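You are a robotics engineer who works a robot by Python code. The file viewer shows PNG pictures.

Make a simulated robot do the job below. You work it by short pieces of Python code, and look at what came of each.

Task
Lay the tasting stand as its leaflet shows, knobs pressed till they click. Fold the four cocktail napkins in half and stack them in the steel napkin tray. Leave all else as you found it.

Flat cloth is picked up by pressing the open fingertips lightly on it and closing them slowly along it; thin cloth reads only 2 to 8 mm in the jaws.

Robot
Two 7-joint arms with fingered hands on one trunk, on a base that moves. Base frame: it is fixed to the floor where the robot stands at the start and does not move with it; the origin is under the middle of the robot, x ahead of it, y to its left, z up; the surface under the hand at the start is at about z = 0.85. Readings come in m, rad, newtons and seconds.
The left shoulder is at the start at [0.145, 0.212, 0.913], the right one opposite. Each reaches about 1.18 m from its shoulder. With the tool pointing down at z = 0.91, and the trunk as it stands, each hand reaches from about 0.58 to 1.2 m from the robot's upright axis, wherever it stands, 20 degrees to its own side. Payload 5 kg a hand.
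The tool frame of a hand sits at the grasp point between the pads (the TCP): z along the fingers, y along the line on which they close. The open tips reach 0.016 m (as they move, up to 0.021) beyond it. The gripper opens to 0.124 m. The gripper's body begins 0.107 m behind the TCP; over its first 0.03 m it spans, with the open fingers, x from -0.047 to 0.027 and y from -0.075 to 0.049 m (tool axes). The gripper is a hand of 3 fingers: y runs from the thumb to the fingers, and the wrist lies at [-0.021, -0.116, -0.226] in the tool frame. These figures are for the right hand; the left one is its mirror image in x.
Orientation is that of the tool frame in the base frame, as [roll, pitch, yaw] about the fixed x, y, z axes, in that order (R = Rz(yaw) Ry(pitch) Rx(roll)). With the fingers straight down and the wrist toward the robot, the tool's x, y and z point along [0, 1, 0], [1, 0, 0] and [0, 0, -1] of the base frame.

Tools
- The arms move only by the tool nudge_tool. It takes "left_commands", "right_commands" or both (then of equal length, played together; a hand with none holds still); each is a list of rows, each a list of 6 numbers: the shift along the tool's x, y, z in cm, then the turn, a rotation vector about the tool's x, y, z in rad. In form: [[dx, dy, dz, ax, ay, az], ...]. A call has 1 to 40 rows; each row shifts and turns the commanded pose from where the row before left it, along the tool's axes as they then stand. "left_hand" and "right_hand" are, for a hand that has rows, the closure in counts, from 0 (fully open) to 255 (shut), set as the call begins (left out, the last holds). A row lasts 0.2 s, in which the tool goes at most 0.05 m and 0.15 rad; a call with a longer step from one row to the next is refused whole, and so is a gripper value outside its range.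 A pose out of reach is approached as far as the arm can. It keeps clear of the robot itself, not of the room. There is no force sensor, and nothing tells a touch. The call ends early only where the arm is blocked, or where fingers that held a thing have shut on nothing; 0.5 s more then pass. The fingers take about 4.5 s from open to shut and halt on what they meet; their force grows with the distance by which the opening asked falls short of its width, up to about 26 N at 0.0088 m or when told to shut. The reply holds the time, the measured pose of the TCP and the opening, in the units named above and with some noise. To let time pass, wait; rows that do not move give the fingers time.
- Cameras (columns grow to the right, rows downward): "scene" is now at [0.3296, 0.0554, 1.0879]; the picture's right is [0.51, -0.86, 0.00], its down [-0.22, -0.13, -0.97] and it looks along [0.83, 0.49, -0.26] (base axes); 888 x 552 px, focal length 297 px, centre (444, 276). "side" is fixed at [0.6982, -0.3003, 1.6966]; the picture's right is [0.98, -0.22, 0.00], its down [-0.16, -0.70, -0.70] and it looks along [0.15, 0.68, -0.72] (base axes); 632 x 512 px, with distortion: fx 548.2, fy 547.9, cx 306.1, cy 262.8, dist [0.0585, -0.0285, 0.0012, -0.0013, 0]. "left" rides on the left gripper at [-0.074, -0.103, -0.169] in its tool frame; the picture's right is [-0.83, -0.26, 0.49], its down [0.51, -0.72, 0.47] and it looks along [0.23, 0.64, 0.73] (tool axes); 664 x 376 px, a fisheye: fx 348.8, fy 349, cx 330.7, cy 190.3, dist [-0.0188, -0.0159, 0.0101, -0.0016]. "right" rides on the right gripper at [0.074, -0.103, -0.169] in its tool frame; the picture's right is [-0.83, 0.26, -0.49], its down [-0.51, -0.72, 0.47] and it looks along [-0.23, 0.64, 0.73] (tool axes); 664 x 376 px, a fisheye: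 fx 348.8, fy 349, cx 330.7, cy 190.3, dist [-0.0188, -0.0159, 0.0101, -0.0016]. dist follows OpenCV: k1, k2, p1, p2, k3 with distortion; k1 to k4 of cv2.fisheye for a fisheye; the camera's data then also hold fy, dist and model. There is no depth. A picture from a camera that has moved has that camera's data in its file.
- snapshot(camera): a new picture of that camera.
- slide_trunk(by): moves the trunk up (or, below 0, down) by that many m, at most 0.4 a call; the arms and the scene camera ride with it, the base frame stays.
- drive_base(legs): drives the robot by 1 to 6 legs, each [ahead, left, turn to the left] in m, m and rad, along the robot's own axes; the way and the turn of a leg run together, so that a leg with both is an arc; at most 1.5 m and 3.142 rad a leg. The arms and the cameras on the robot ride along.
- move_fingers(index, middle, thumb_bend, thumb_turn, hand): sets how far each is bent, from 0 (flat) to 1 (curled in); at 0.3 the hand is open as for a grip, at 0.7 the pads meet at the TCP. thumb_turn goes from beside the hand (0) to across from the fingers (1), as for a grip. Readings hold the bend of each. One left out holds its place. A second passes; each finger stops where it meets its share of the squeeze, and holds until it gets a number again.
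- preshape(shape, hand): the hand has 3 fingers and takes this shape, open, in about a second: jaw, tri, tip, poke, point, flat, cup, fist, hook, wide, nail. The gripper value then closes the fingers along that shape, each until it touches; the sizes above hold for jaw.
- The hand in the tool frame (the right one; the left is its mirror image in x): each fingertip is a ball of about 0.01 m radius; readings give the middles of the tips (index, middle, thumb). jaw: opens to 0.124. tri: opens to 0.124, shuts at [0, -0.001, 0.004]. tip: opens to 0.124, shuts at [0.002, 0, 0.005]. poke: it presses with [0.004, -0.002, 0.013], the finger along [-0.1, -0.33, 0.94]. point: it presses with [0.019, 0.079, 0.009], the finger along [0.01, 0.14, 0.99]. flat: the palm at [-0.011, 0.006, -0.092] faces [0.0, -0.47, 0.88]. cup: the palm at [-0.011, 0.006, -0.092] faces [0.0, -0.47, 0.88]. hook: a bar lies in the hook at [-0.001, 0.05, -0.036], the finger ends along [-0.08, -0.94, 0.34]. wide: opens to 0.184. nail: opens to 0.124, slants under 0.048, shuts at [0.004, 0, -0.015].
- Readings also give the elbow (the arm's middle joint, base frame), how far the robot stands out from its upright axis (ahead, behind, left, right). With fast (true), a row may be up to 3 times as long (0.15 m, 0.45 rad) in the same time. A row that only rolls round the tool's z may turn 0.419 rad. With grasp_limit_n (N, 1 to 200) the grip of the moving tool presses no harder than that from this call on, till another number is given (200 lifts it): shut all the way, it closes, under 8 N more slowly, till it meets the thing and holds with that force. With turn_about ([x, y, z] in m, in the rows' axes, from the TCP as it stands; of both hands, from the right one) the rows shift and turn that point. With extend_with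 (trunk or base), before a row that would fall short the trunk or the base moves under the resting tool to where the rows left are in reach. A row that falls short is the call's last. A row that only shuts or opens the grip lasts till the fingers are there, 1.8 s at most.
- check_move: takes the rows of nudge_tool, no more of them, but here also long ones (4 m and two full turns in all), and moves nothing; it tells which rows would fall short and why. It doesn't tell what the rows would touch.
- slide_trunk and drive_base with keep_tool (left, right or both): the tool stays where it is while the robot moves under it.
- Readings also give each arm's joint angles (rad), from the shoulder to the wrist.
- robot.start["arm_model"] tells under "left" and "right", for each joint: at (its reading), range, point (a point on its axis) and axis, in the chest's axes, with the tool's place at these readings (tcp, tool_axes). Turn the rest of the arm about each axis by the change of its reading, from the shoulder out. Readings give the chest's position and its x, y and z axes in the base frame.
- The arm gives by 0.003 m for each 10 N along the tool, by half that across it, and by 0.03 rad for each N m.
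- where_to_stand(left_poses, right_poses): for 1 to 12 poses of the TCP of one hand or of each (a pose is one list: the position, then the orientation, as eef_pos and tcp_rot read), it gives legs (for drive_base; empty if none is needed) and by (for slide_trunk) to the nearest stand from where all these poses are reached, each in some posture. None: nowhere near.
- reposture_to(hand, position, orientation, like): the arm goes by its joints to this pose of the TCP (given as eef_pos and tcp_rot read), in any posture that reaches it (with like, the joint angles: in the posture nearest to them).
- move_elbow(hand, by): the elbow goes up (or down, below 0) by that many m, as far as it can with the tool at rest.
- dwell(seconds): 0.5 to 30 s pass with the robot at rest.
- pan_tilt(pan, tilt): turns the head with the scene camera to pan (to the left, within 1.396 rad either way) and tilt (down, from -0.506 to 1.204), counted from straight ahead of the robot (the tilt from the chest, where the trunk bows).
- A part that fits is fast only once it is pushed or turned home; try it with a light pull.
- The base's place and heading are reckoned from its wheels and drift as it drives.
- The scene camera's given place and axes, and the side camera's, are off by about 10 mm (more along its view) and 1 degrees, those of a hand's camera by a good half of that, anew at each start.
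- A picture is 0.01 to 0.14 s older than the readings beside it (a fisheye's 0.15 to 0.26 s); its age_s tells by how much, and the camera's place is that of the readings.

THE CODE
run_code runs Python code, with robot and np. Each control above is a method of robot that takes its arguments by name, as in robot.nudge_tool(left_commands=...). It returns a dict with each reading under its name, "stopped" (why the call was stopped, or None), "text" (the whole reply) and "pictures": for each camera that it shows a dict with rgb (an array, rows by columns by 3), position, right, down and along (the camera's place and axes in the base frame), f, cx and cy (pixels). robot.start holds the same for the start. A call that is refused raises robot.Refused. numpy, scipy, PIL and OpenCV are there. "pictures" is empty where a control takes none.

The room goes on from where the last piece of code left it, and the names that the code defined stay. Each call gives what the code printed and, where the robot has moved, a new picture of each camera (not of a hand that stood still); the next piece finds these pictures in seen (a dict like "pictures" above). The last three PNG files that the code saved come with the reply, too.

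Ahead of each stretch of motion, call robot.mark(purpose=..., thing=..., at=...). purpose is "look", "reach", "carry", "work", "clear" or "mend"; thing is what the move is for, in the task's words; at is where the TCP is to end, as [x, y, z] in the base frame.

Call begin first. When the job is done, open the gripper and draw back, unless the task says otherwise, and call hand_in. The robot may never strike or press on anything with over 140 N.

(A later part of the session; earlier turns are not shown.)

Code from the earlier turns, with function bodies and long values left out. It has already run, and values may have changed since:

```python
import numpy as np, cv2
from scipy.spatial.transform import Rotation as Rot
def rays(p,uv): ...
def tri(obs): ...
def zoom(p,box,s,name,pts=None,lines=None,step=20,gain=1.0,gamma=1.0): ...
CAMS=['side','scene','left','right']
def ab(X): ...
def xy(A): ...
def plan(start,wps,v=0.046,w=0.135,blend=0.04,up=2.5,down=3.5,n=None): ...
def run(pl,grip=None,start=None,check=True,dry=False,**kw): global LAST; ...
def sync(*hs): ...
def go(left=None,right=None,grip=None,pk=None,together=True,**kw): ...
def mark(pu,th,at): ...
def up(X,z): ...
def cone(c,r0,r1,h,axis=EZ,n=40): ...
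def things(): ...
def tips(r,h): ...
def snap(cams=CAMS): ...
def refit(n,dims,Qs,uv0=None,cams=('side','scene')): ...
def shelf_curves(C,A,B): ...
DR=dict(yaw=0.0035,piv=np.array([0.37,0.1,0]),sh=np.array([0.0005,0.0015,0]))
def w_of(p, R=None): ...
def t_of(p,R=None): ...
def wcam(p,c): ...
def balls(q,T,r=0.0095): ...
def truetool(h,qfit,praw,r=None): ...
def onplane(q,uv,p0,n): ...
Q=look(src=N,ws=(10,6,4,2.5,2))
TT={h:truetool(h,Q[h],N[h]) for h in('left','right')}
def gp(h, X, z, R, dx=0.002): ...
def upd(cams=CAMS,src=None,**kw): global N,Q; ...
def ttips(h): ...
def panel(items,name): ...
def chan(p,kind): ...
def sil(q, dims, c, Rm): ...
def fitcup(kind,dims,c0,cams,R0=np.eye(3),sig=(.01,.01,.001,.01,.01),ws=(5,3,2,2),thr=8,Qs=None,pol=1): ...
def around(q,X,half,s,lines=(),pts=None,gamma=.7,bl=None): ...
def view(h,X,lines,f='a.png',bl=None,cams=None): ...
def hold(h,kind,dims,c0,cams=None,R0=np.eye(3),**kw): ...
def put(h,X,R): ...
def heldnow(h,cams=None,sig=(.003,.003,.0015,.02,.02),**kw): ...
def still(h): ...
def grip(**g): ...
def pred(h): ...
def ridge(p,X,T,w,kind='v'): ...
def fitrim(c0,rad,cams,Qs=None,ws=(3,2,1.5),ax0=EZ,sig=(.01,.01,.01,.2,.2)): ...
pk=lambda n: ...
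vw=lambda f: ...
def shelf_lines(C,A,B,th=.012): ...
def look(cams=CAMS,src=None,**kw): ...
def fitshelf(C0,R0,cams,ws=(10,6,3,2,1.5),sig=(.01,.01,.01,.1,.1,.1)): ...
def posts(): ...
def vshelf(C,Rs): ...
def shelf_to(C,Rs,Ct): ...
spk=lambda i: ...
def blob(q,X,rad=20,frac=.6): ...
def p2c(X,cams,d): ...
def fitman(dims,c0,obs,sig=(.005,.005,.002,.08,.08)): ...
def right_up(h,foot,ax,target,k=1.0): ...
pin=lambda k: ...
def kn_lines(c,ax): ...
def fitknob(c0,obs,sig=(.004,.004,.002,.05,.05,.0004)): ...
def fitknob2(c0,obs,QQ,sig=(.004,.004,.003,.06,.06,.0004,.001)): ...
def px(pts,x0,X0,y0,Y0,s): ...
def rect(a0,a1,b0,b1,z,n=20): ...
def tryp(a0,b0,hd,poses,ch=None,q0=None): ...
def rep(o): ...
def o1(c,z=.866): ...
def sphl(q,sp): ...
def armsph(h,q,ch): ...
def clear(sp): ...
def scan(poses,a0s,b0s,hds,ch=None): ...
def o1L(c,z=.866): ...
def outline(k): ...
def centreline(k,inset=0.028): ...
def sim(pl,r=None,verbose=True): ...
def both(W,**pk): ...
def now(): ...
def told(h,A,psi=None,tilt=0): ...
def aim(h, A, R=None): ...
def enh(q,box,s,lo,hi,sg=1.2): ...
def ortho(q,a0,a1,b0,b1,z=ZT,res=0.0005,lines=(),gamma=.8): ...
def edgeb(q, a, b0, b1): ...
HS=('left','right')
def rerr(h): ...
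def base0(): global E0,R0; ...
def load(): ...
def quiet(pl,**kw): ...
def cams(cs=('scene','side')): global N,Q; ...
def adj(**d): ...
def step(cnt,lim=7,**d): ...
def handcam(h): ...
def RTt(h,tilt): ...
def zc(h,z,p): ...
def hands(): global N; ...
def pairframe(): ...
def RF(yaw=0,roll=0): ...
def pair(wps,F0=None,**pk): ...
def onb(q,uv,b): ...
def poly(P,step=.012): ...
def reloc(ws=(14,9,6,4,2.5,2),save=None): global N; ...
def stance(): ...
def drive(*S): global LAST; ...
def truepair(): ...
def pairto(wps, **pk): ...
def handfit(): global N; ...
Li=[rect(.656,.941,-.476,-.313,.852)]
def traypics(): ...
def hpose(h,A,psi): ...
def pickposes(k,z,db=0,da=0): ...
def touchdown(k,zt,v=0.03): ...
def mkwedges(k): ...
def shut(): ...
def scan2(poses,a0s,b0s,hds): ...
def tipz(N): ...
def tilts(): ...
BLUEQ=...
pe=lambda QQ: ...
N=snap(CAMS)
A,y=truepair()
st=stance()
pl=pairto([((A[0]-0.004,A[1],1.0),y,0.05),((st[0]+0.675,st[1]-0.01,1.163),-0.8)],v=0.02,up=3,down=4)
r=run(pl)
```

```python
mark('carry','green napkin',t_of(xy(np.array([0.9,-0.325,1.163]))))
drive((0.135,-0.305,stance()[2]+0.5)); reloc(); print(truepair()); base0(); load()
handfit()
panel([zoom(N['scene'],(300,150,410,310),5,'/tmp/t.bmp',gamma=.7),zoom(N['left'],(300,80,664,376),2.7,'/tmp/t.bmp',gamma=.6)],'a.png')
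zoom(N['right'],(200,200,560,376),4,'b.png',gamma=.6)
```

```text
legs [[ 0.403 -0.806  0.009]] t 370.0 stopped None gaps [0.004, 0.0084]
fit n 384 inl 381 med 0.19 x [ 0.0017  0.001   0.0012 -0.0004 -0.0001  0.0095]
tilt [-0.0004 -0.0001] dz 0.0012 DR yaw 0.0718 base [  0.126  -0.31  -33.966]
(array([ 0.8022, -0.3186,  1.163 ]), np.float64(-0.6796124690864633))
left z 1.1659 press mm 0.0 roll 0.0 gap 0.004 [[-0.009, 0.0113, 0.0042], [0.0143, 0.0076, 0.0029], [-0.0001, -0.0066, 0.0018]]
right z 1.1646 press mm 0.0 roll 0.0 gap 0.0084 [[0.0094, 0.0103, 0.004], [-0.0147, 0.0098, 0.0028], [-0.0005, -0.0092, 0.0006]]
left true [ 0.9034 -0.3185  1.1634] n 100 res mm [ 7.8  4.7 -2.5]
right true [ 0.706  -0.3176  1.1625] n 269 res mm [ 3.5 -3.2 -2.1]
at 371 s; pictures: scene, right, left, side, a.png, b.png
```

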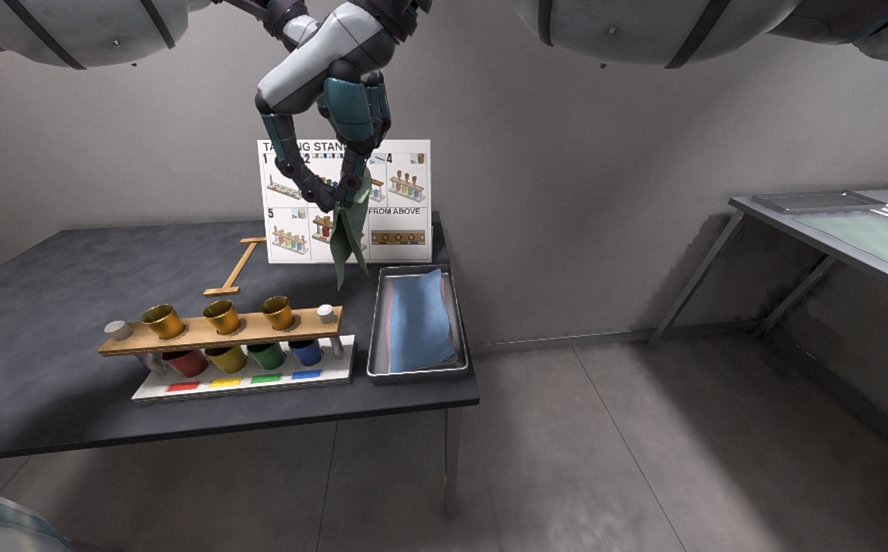

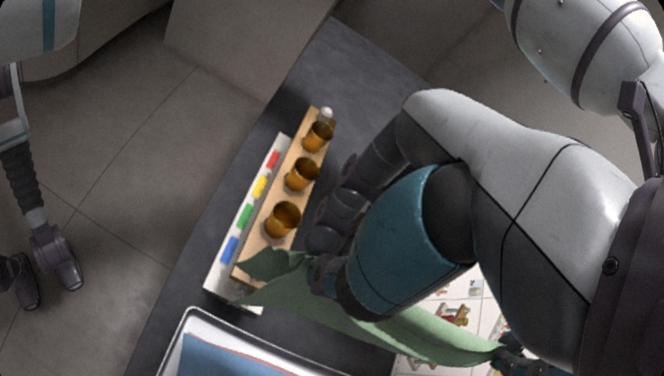

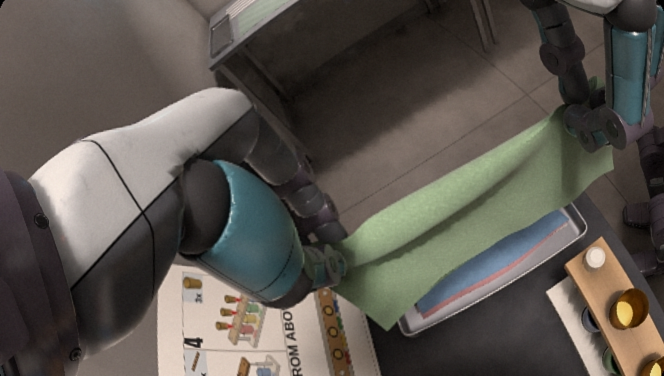

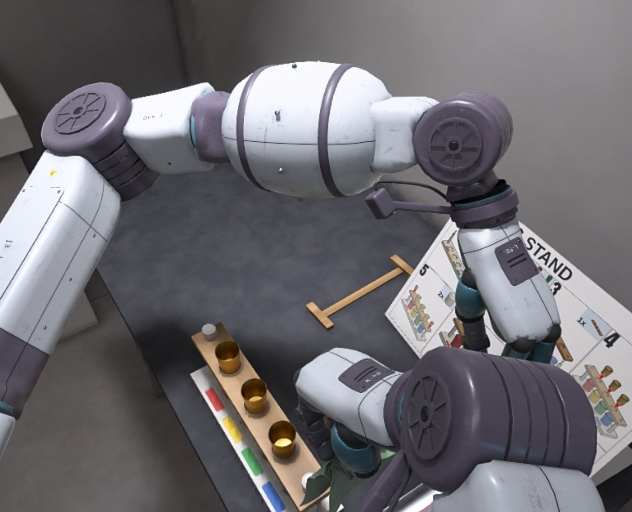

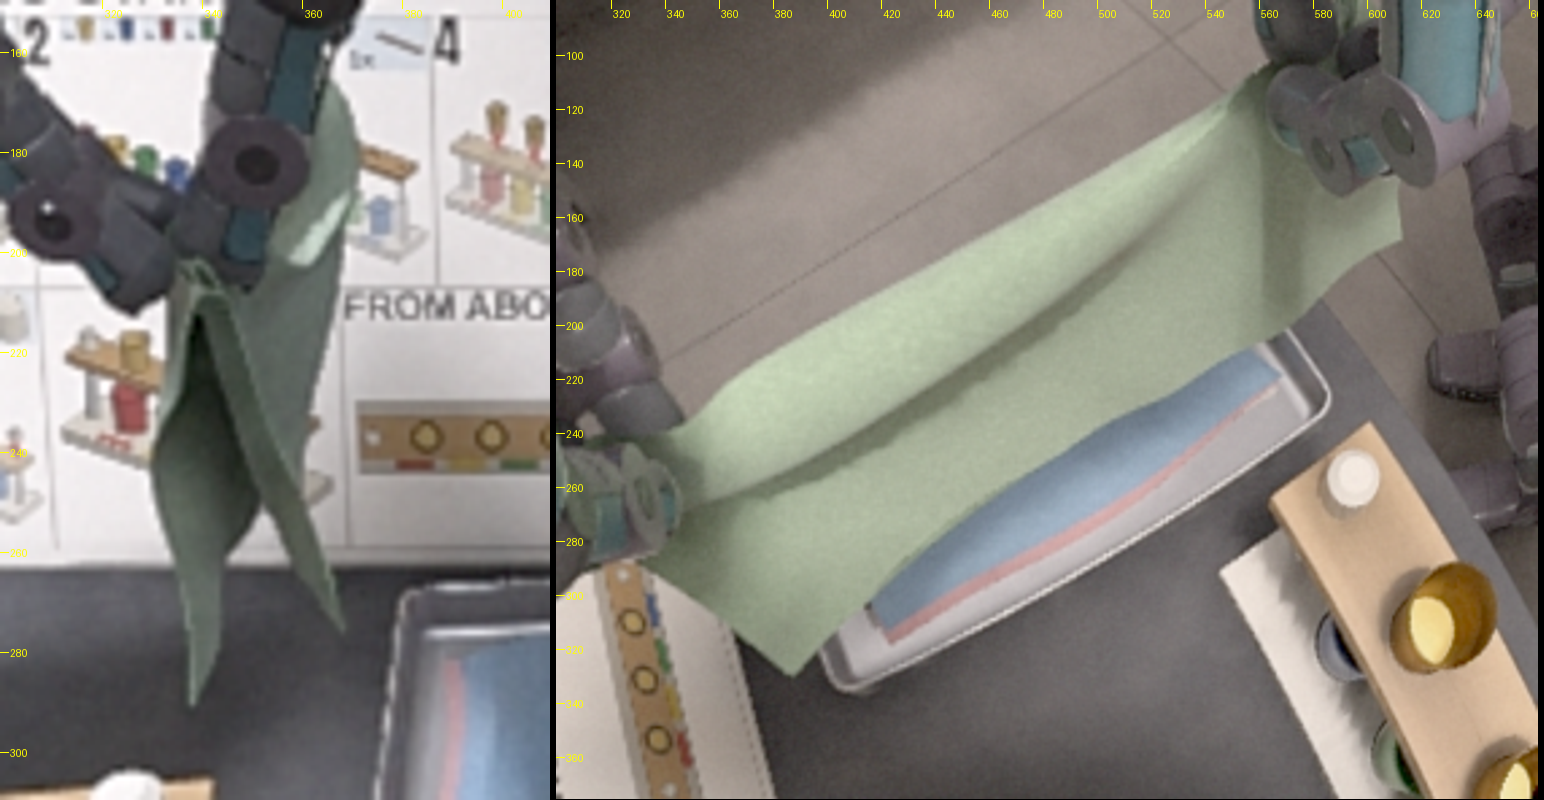

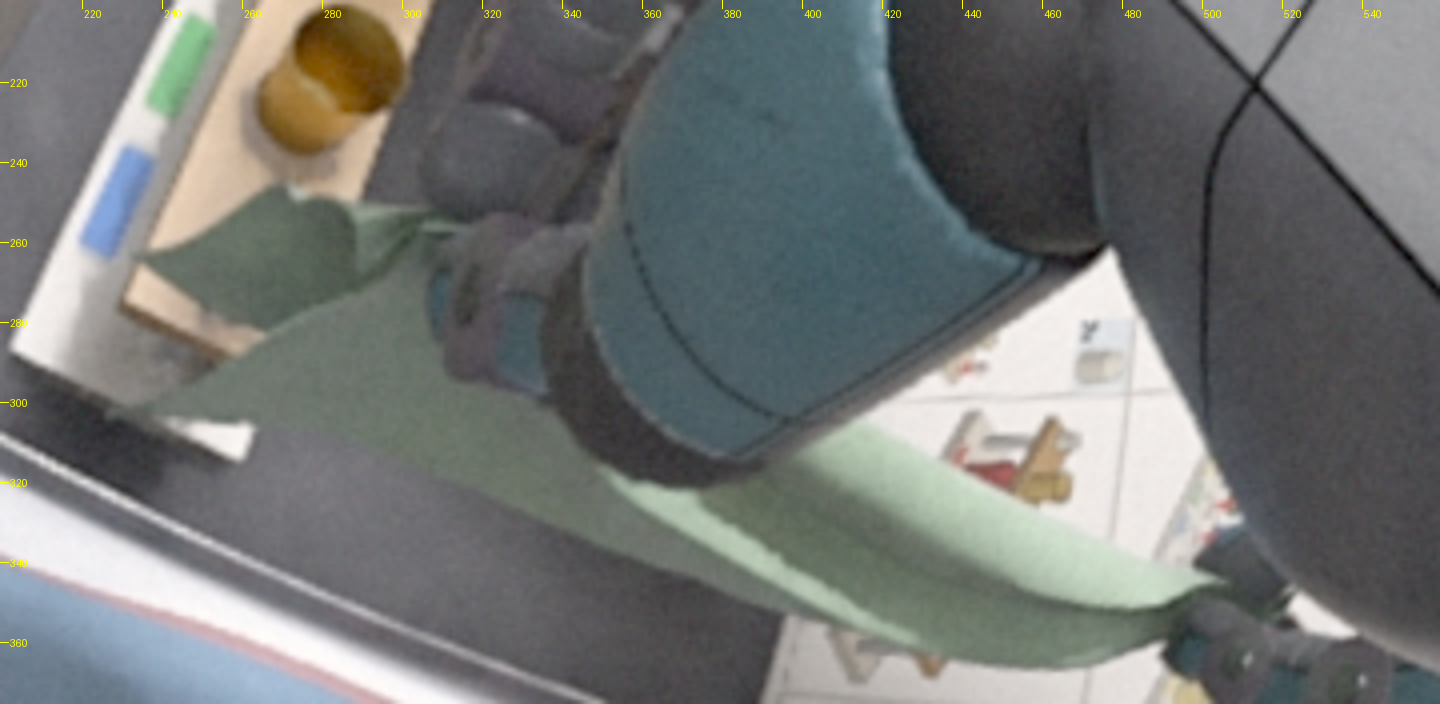

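```python
X,e=tri([(Q['scene'],(337.7,291)),(Q['right'],(232.5,263.5))]); print('near left',ab(X),e,ab(X-TT['right'][0]))
X,e=tri([(Q['scene'],(368.3,276)),(Q['right'],(226,303))]); print('near right',ab(X),e,ab(X-TT['right'][0]))
r=rays(Q['left'],np.array([(387.5,330.)]))[0]; o=Q['left']['position']
for t in np.arange(.28,.33,.01): X=o+r*t; print(ab(X-TT['left'][0]),round(np.linalg.norm(X-TT['left'][0]),4))
B=BLUEQ
panel([zoom(B['scene'],(350,250,460,380),6,'/tmp/t.bmp',gamma=.8),zoom(B['left'],(380,150,664,376),3.4,'/tmp/t.bmp',gamma=.7)],'a.png')
zoom(B['right'],(150,200,420,376),4.5,'b.png',gamma=.7)
```

```text
near left [ 0.6671 -0.3043  1.0523] [array([0.5, 0.1]), array([ 0.3, -0.6])] [-0.0389  0.0133 -0.1102]
near right [ 0.6733 -0.3448  1.069 ] [array([0.2, 0. ]), array([ 0.1, -0.3])] [-0.0327 -0.0272 -0.0934]
[ 0.0048  0.0365 -0.086 ] 0.0936
[ 0.0075  0.0339 -0.0953] 0.1014
[ 0.0103  0.0314 -0.1045] 0.1096
[ 0.013   0.0288 -0.1138] 0.1181
[ 0.0158  0.0262 -0.1231] 0.1268
at 371 s; pictures: a.png, b.png
```

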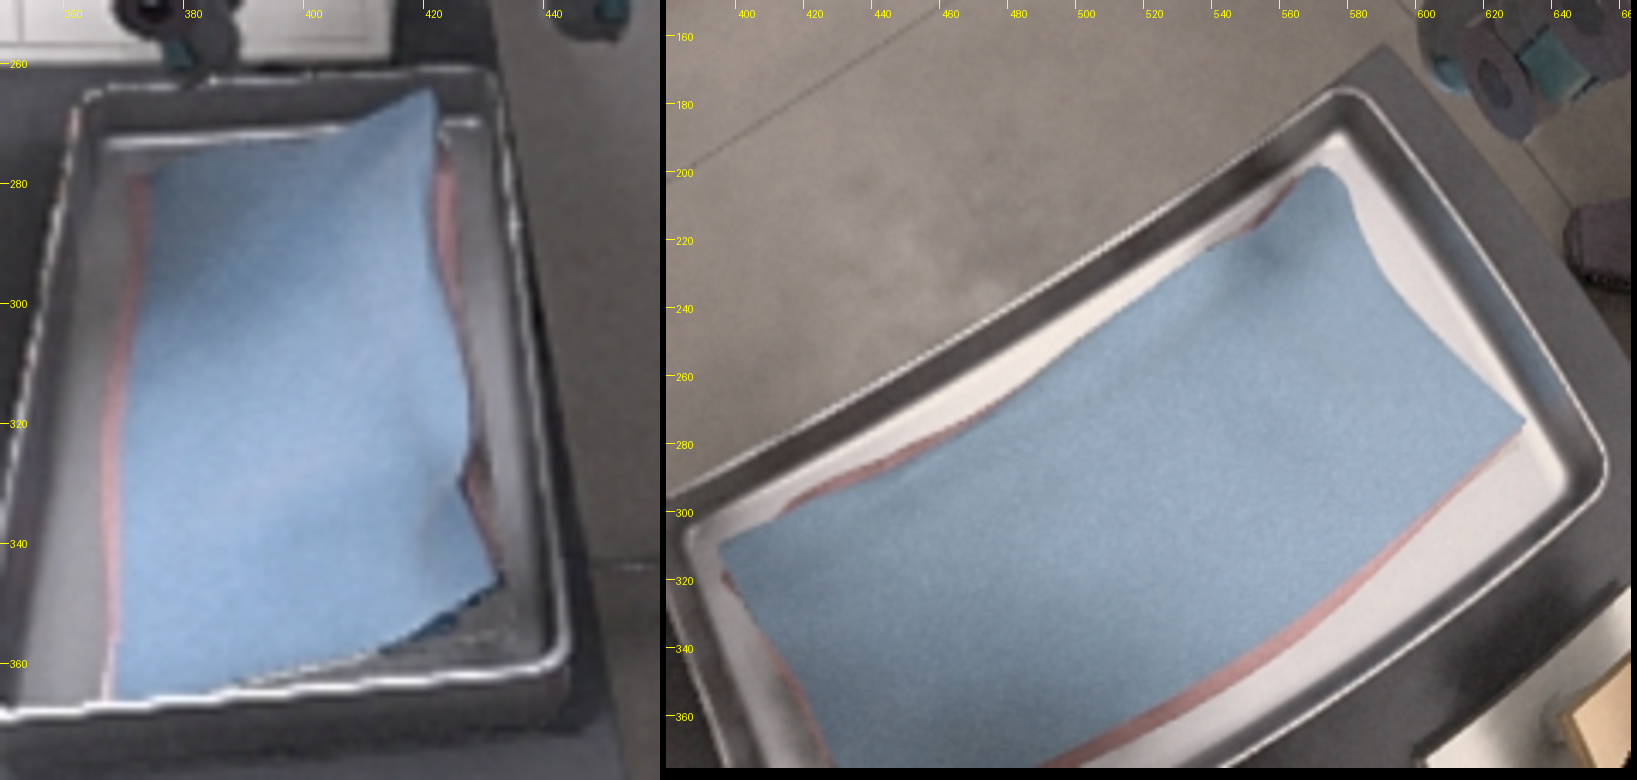

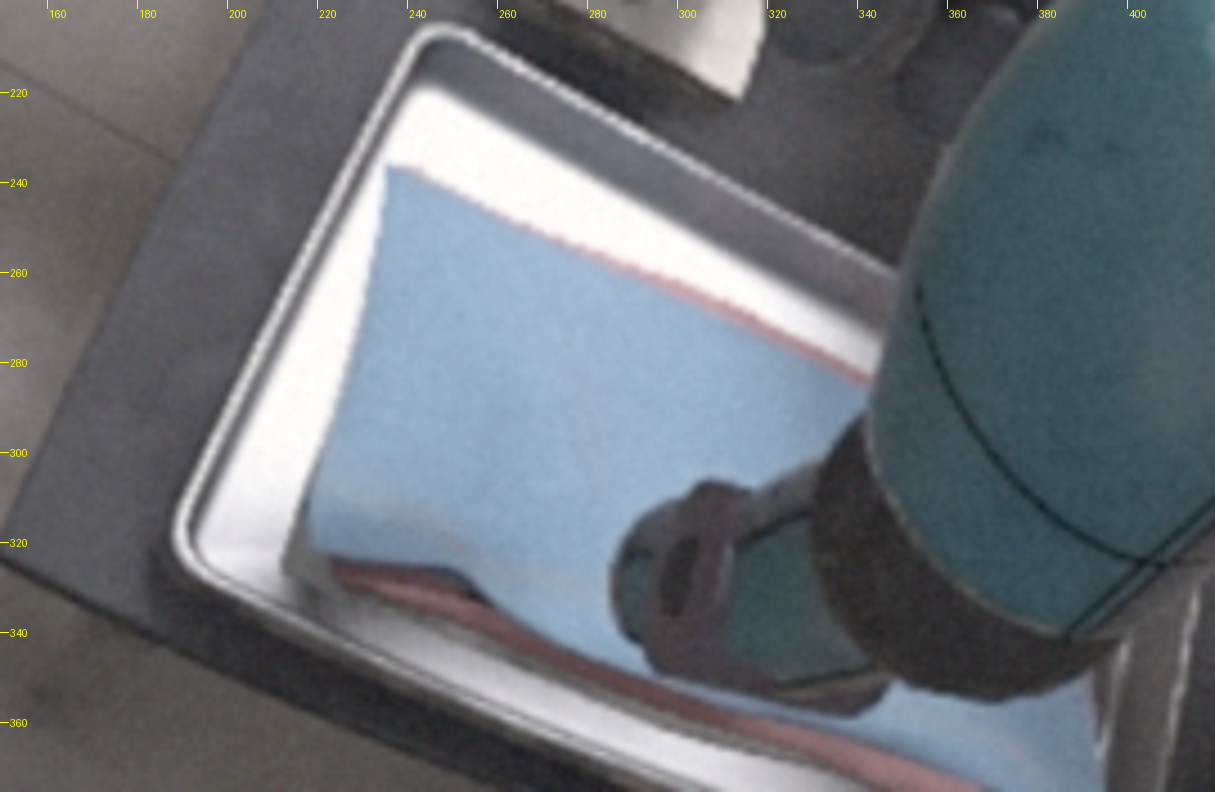

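```python
def rolled(pl,h,deg,f0=0.0,f1=1.0):
    ax=Rot.from_euler('z',-DR['yaw']).as_matrix()@xy(np.array([1.,0,0])); n=len(pl[h]); out=dict(pl); L=[]
    for i,(p,R) in enumerate(pl[h]):
        s=np.clip(((i+1)/n-f0)/(f1-f0),0,1); s=s*s*(3-2*s)
        L.append((p,Rot.from_rotvec(ax*np.radians(deg)*s).as_matrix()@R))
    out[h]=L; return out
pl=rolled(pairto([((0.804,-0.337,1.06),-1.5,0.03),((0.804,-0.340,0.992),-2.5)],v=0.026,down=5),'right',16); sim(pl)
mark('carry','green napkin',pl['left'][-1][0])
r=run(pl)
if r is not None:
    load(); now(); print(truepair()); handfit()
    panel([zoom(N['scene'],(340,250,480,400),5,'/tmp/t.bmp',gamma=.7),zoom(N['right'],(150,150,480,376),3.3,'/tmp/t.bmp',gamma=.6)],'a.png')
```

```text
11 {'room': (np.float64(0.074), 'right', 'knobs16', 10), 'self': (np.float64(0.1), 14, 13, 0), 'lim': (np.float64(0.46), 'right', 2, 0)} {'left': array([0.68, 0.11, 1.26]), 'right': array([ 0.38, -0.85,  1.15])}
left n 11 t 374.2 at [ 0.8677 -0.3855  0.9952] err mm [-0.4 -0.   0.3] rot [ 0.003 -0.003 -0.001] gap 0.004 elbow [0.68 0.11 1.26] q [-0.169, 1.831, 0.691, 1.854, 2.157, -0.948, -0.735]
right n 11 t 374.2 at [ 0.6773 -0.3568  0.9945] err mm [ 0.3 -0.   0.9] rot [-0.001 -0.004  0.002] gap 0.0082 elbow [ 0.38 -0.85  1.15] q [2.082, 0.194, -1.503, 1.758, 2.131, -0.888, -0.759]
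left z 0.9952 press mm 0.3 roll 0.0028 gap 0.004 [[-0.009, 0.0113, 0.0042], [0.0143, 0.0076, 0.0029], [-0.0001, -0.0066, 0.0018]]
right z 0.9945 press mm 0.9 roll -0.0015 gap 0.0082 [[0.0094, 0.0103, 0.004], [-0.0147, 0.0098, 0.0028], [-0.0005, -0.0092, 0.0006]]
left clear (np.float64(0.15567275961016022), 'stand15')
right clear (np.float64(0.07521394484788), 'knobs16')
(array([ 0.804, -0.34 ,  0.992]), np.float64(-2.4793105783074236))
left true [ 0.9005 -0.3436  0.9999] n 33 res mm [3.6 4.2 4.7]
right true [ 0.7093 -0.3353  0.9915] n 231 res mm [ 4.4 -2.5 -3. ]
at 375 s; pictures: scene, right, left, side, a.png
```

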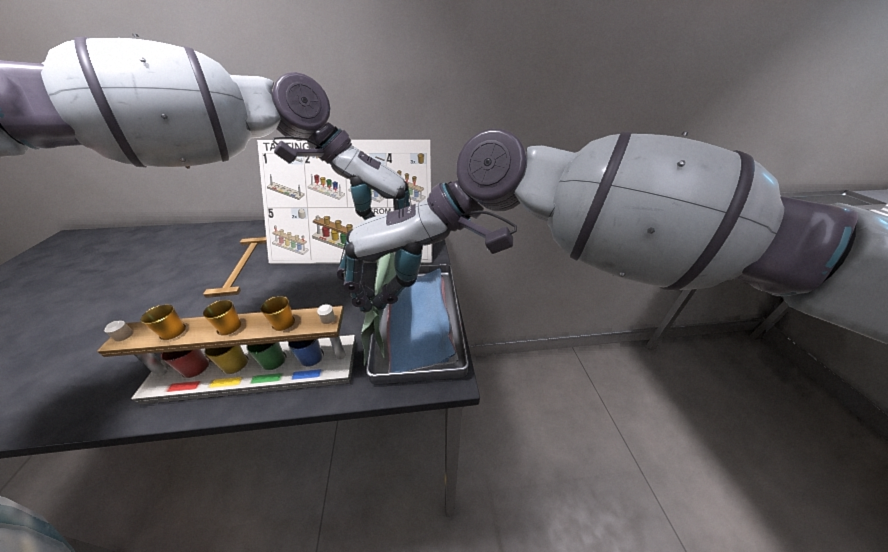

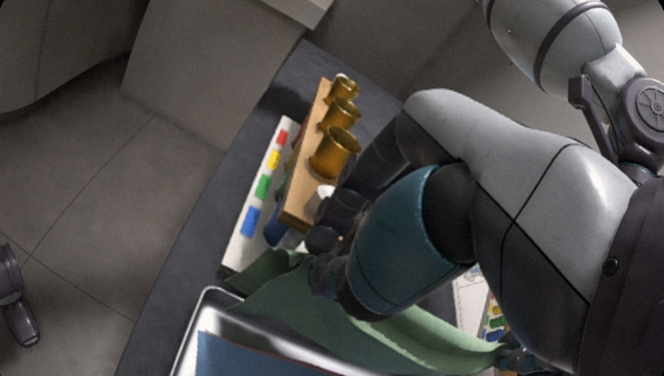

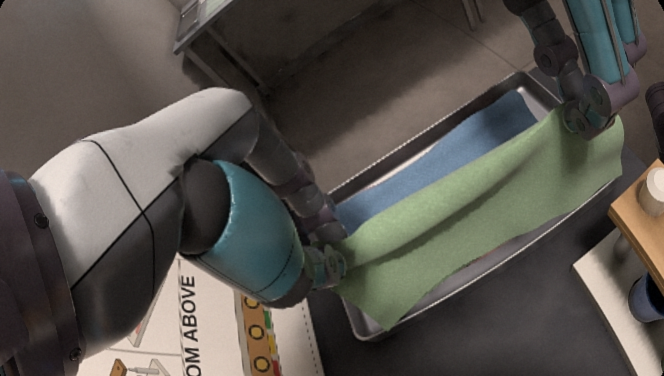

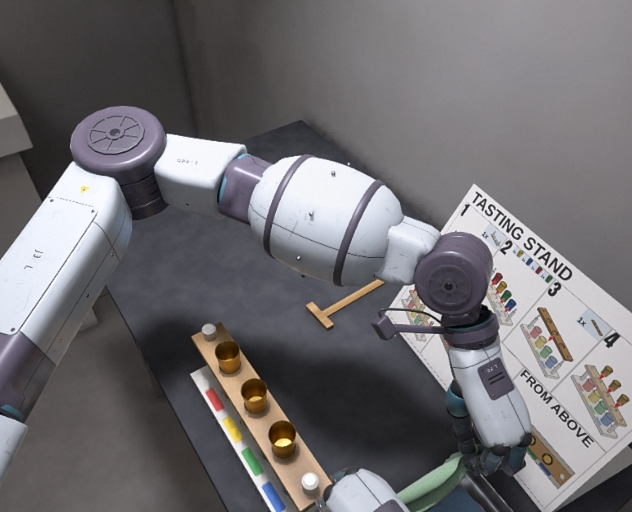

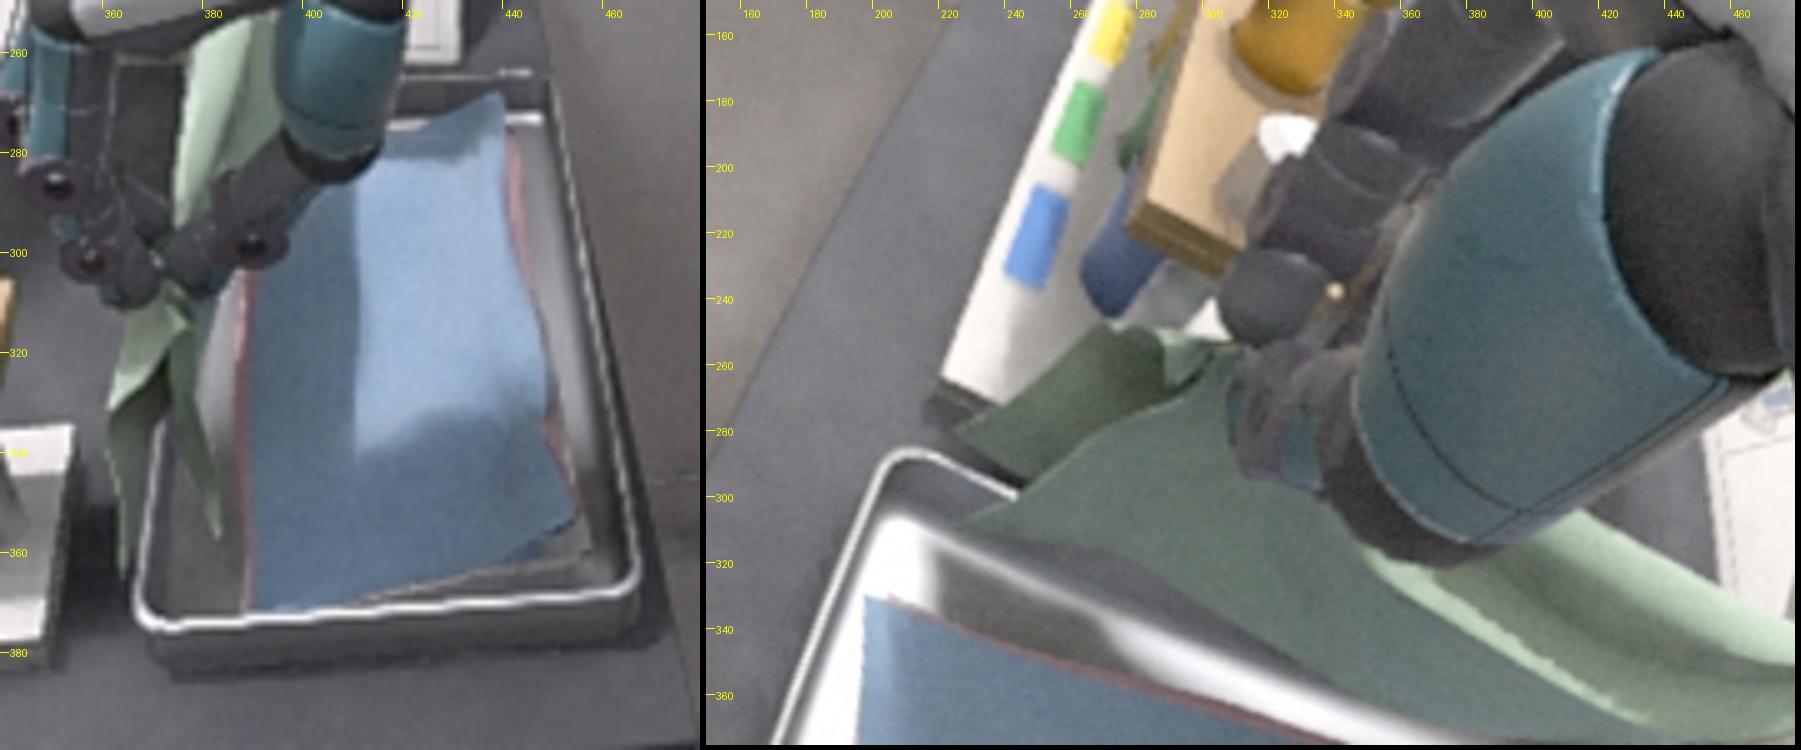

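```python
X,e=tri([(Q['scene'],(364,365.5)),(Q['right'],(225,279.5))]); print('near left',ab(X),e)
X,e=tri([(Q['scene'],(383,357.5)),(Q['right'],(222,309))]); print('near right',ab(X),e)
pl=pairto([((0.804,-0.345,0.962),-2.2,0.012),((0.804,-0.388,0.935),-1.3,0.02),((0.804,-0.422,0.906),-0.8,0.01),((0.804,-0.440,0.892),-0.8)],v=0.015,down=4); sim(pl)
mark('work','green napkin',pl['left'][-1][0])
r=run(pl)
if r is not None: load(); now(); print(truepair()); handfit(); traypics()
```

```text
near left [ 0.6692 -0.3096  0.8869] [array([-0.2, -0.2]), array([-0.4,  0.3])]
near right [ 0.6741 -0.3421  0.8961] [array([0.3, 0.3]), array([ 0.7, -0.5])]
14 {'room': (np.float64(0.048), 'right', 'knobs16', 3), 'self': (np.float64(0.114), 14, 16, 13), 'lim': (np.float64(0.51), 'left', 2, 13)} {'left': array([0.73, 0.01, 1.28]), 'right': array([ 0.32, -0.89,  1.08])}
left n 14 t 378.0 at [ 0.8617 -0.4822  0.8952] err mm [0.4 0.2 0.3] rot [-0.    -0.004  0.004] gap 0.004 elbow [0.73 0.01 1.28] q [-0.426, 2.053, 0.689, 1.819, 2.183, -0.616, -0.691]
right n 14 t 378.0 at [ 0.6691 -0.4591  0.8946] err mm [-0.3  0.2  1. ] rot [ 0.004  0.005 -0.003] gap 0.0082 elbow [ 0.32 -0.89  1.08] q [1.93, 0.337, -1.525, 1.71, 2.147, -0.983, -1.014]
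left z 0.8952 press mm 0.3 roll -0.0004 gap 0.004 [[-0.009, 0.0113, 0.0042], [0.0143, 0.0076, 0.0029], [-0.0001, -0.0066, 0.0018]]
right z 0.8946 press mm 1.0 roll 0.0044 gap 0.0082 [[0.0094, 0.0103, 0.004], [-0.0147, 0.0098, 0.0028], [-0.0005, -0.0092, 0.0006]]
left clear (np.float64(0.12074800636908374), 'stand14')
right clear (np.float64(0.09712801955973577), 'stand16')
(array([ 0.804, -0.44 ,  0.892]), np.float64(-0.8190182625679195))
left true [ 0.9026 -0.4402  0.8966] n 10 res mm [4.8 4.4 1.4]
right true [ 0.7074 -0.4364  0.892 ] n 209 res mm [ 3.4 -1.  -2.6]
at 378 s; pictures: scene, right, left, side, a.png
```

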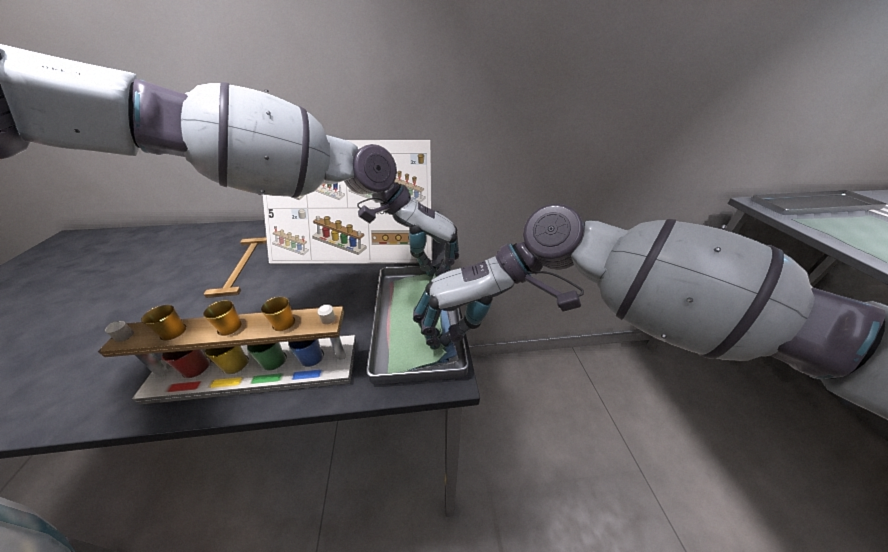

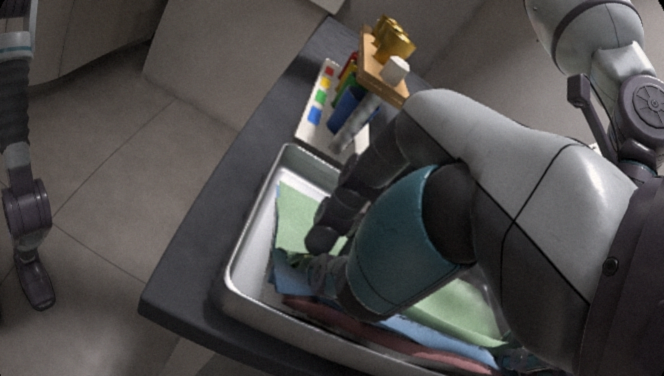

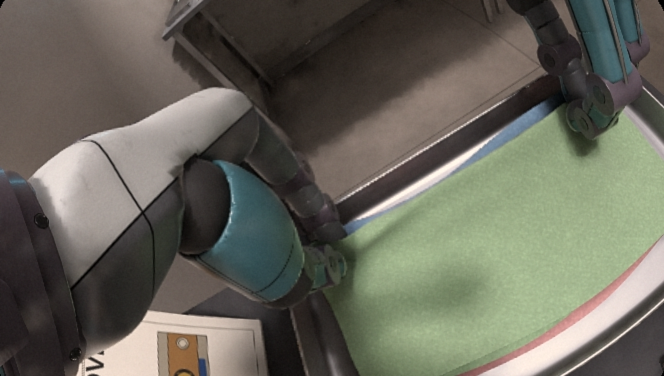

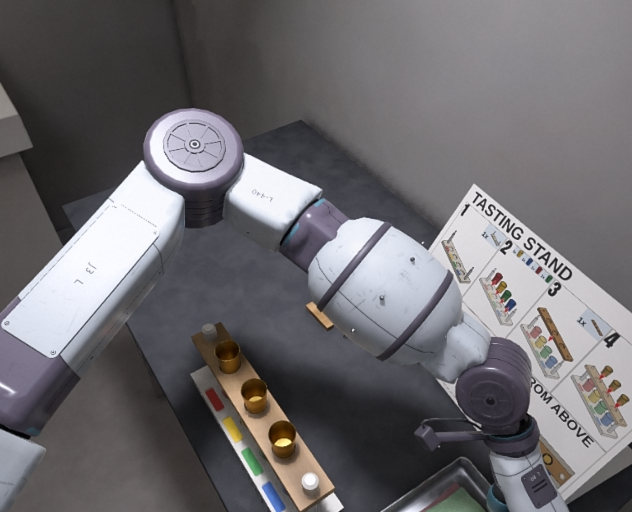

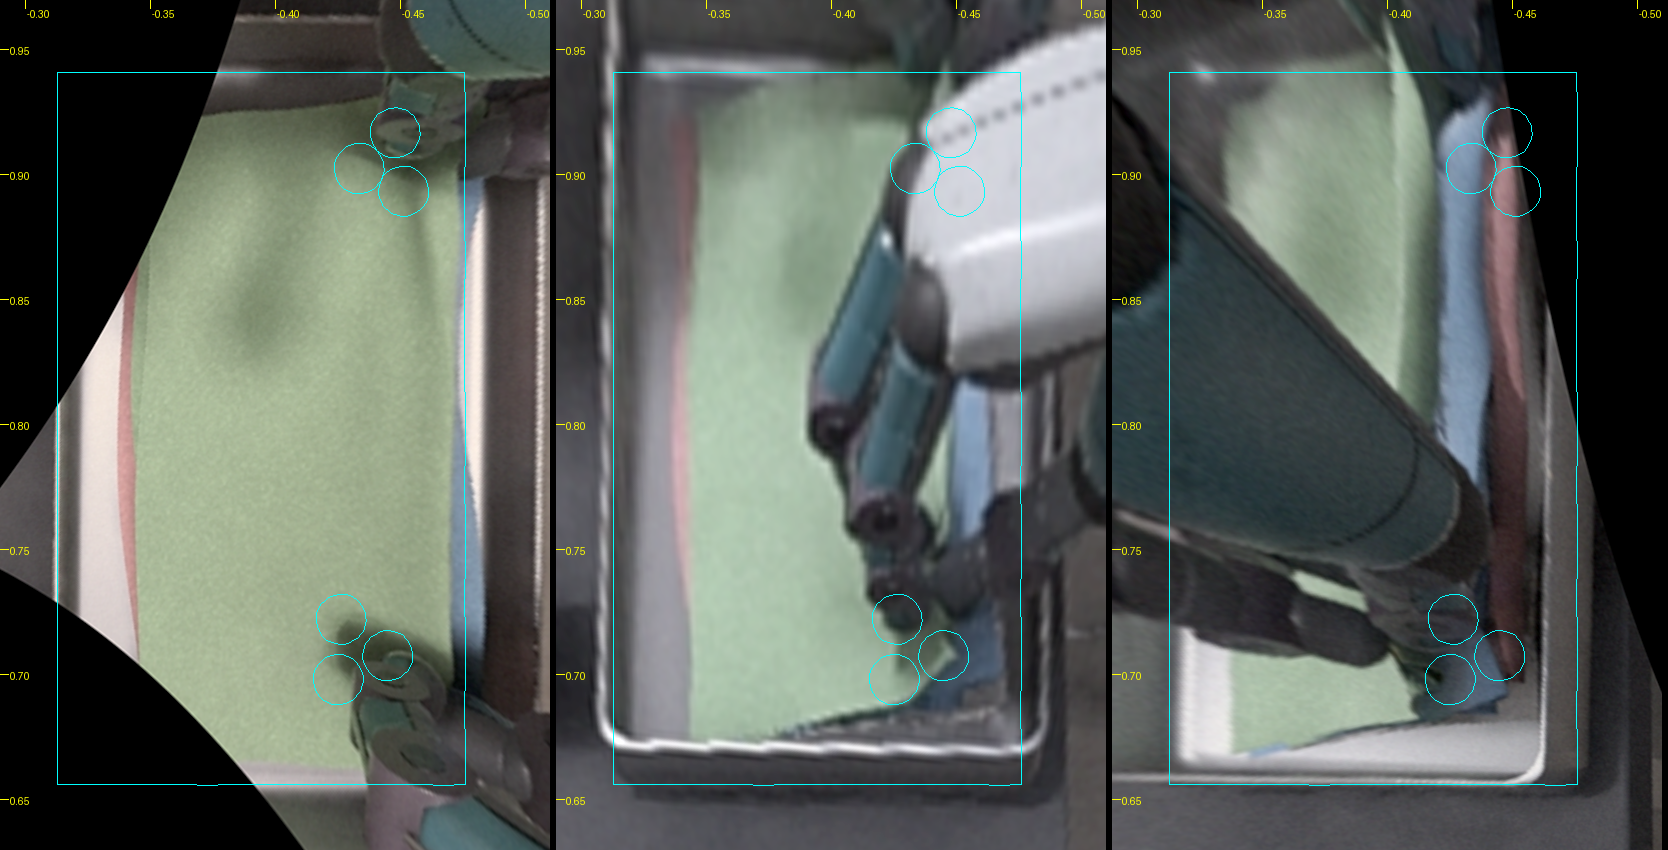

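```python
W=[((0.804,-0.455,0.904),-0.8,0.006),((0.804,-0.464,0.955),-0.8)]
pl=pairto(W,v=0.014,down=3)
mark('clear','green napkin',pl['left'][-1][0])
r=quiet({h:still(h)*3 for h in HS},grip={h:210 for h in HS}); load()
if r['stopped']: sync(); base0(); pl=pairto(W,v=0.014,down=3)
r=run(pl)
if r['stopped']: sync(); base0()
handfit(); panel([ortho(Q[c],.63,.97,-.51,-.29,z=.866,lines=Li,res=.0004,gamma=.8) for c in('left','scene','right')],'a.png')
```

```text
left z 0.8951 press mm 0.2 roll -0.0023 gap 0.0216 [[-0.0077, 0.0199, 0.0046], [0.0157, 0.0204, 0.006], [0.0001, -0.022, 0.0033]]
right z 0.8936 press mm -0.0 roll 0.0023 gap 0.0226 [[0.0092, 0.0198, 0.0045], [-0.0165, 0.0194, 0.0047], [0.0, -0.0227, 0.0031]]
left n 8 t 382.5 at [ 0.8596 -0.506   0.9578] err mm [ 0.1  0.3 -0.1] rot [-0.    -0.004  0.004] gap 0.0216 elbow [ 0.72 -0.    1.31] q [-0.351, 2.093, 0.723, 1.808, 2.208, -0.691, -0.63]
right n 8 t 382.5 at [ 0.6674 -0.4832  0.9565] err mm [-0.4  0.1 -0.1] rot [ 0.002  0.004 -0.003] gap 0.0226 elbow [ 0.31 -0.9   1.12] q [2.0, 0.37, -1.475, 1.717, 2.21, -1.045, -0.99]
left true [ 0.899  -0.4645  0.9574] n 15 res mm [ 1.6  4.  -0.4]
right true [ 0.7075 -0.4604  0.9536] n 259 res mm [ 3.4 -0.8 -2.9]
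at 382 s; pictures: scene, right, left, side, a.png
```

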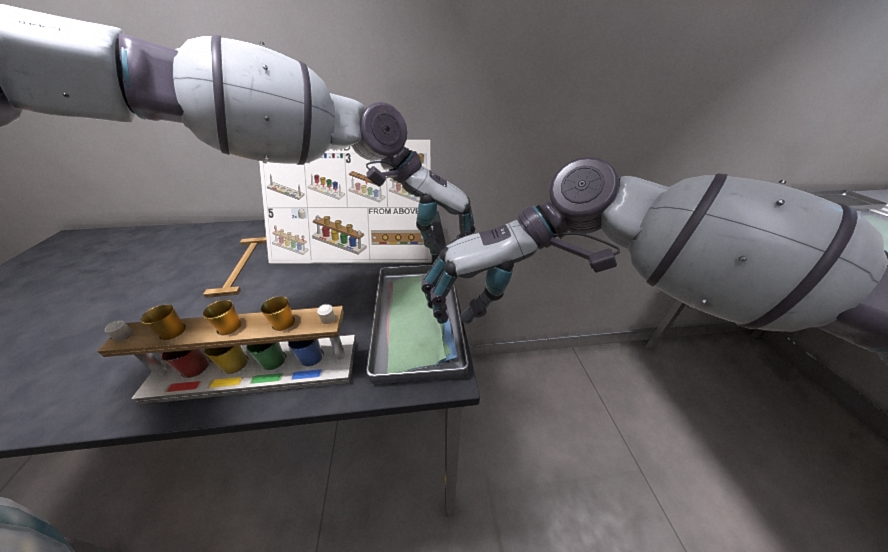

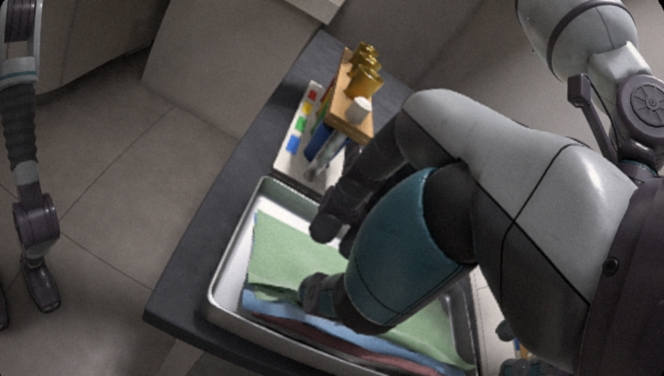

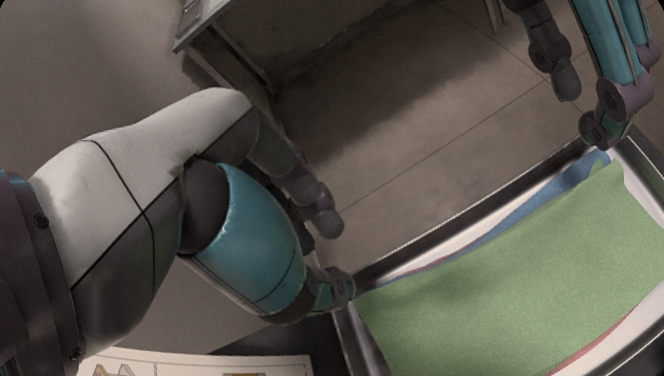

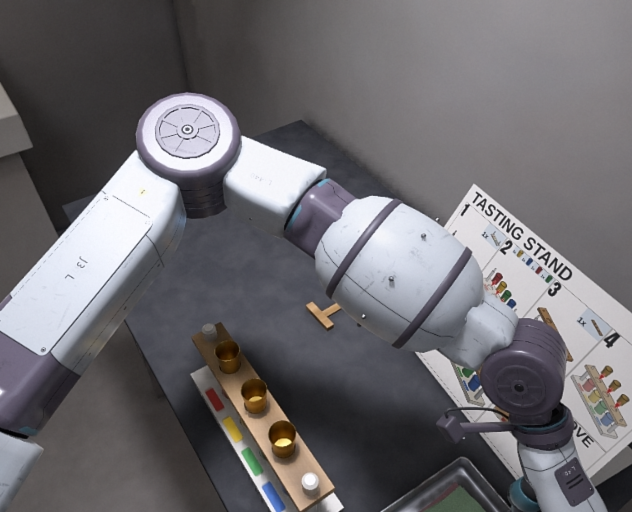

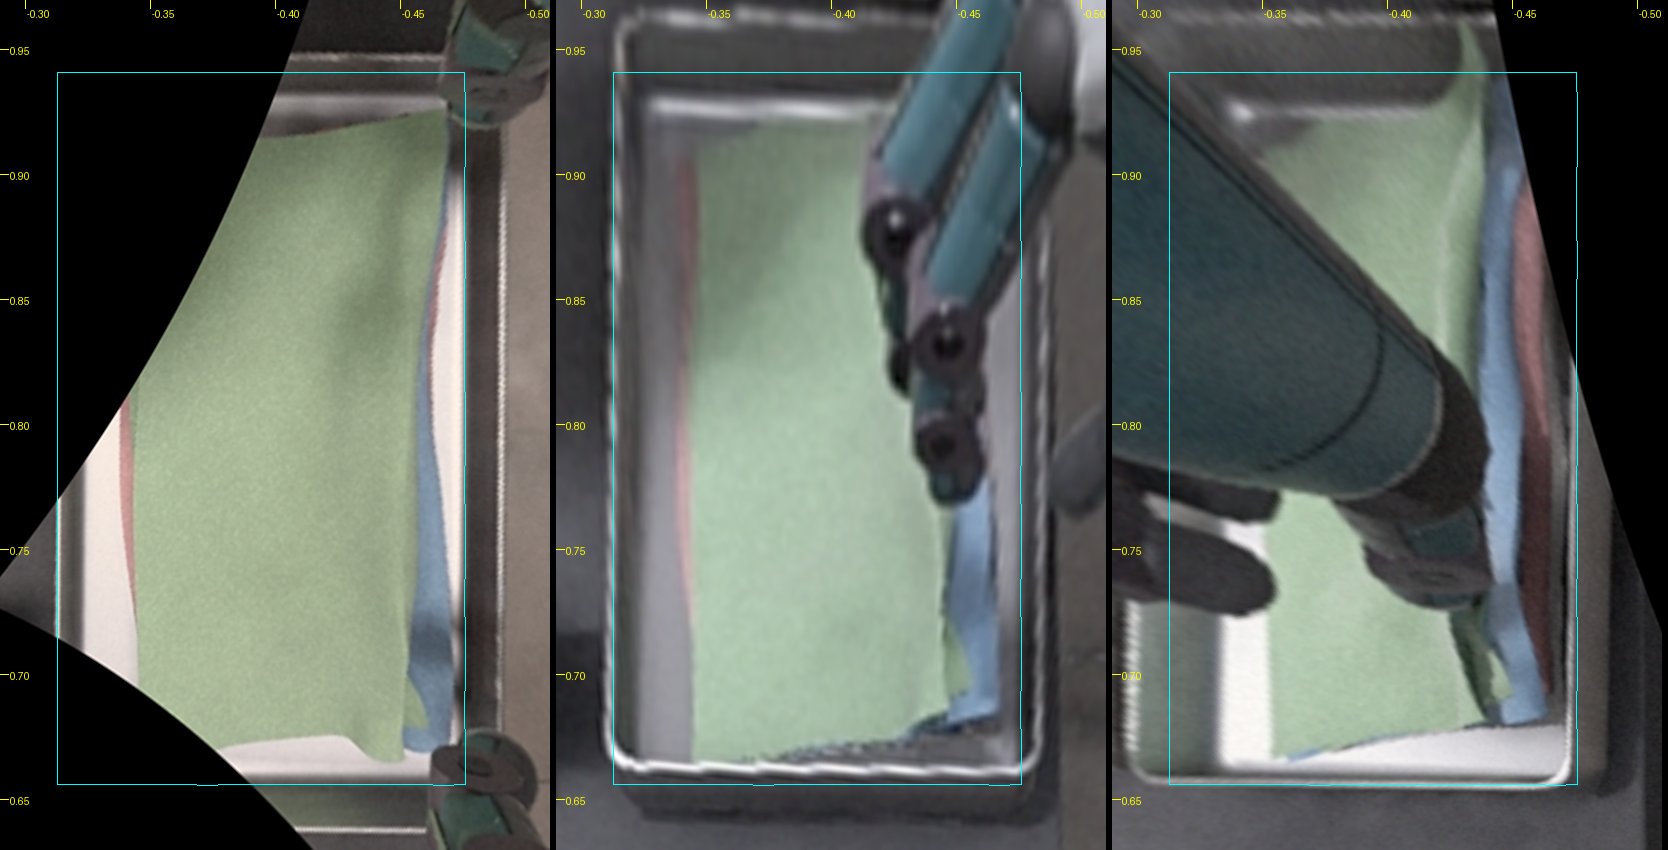

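```python
panel([zoom(N['scene'],(360,255,480,390),6.5,'/tmp/t.bmp',gamma=.8),zoom(N['left'],(330,120,664,376),3.4,'/tmp/t.bmp',gamma=.7)],'a.png')
zoom(N['right'],(195,170,500,376),5,'b.png',gamma=.6)
G1=dict(Q)
```

```text
at 382 s; pictures: a.png, b.png
```

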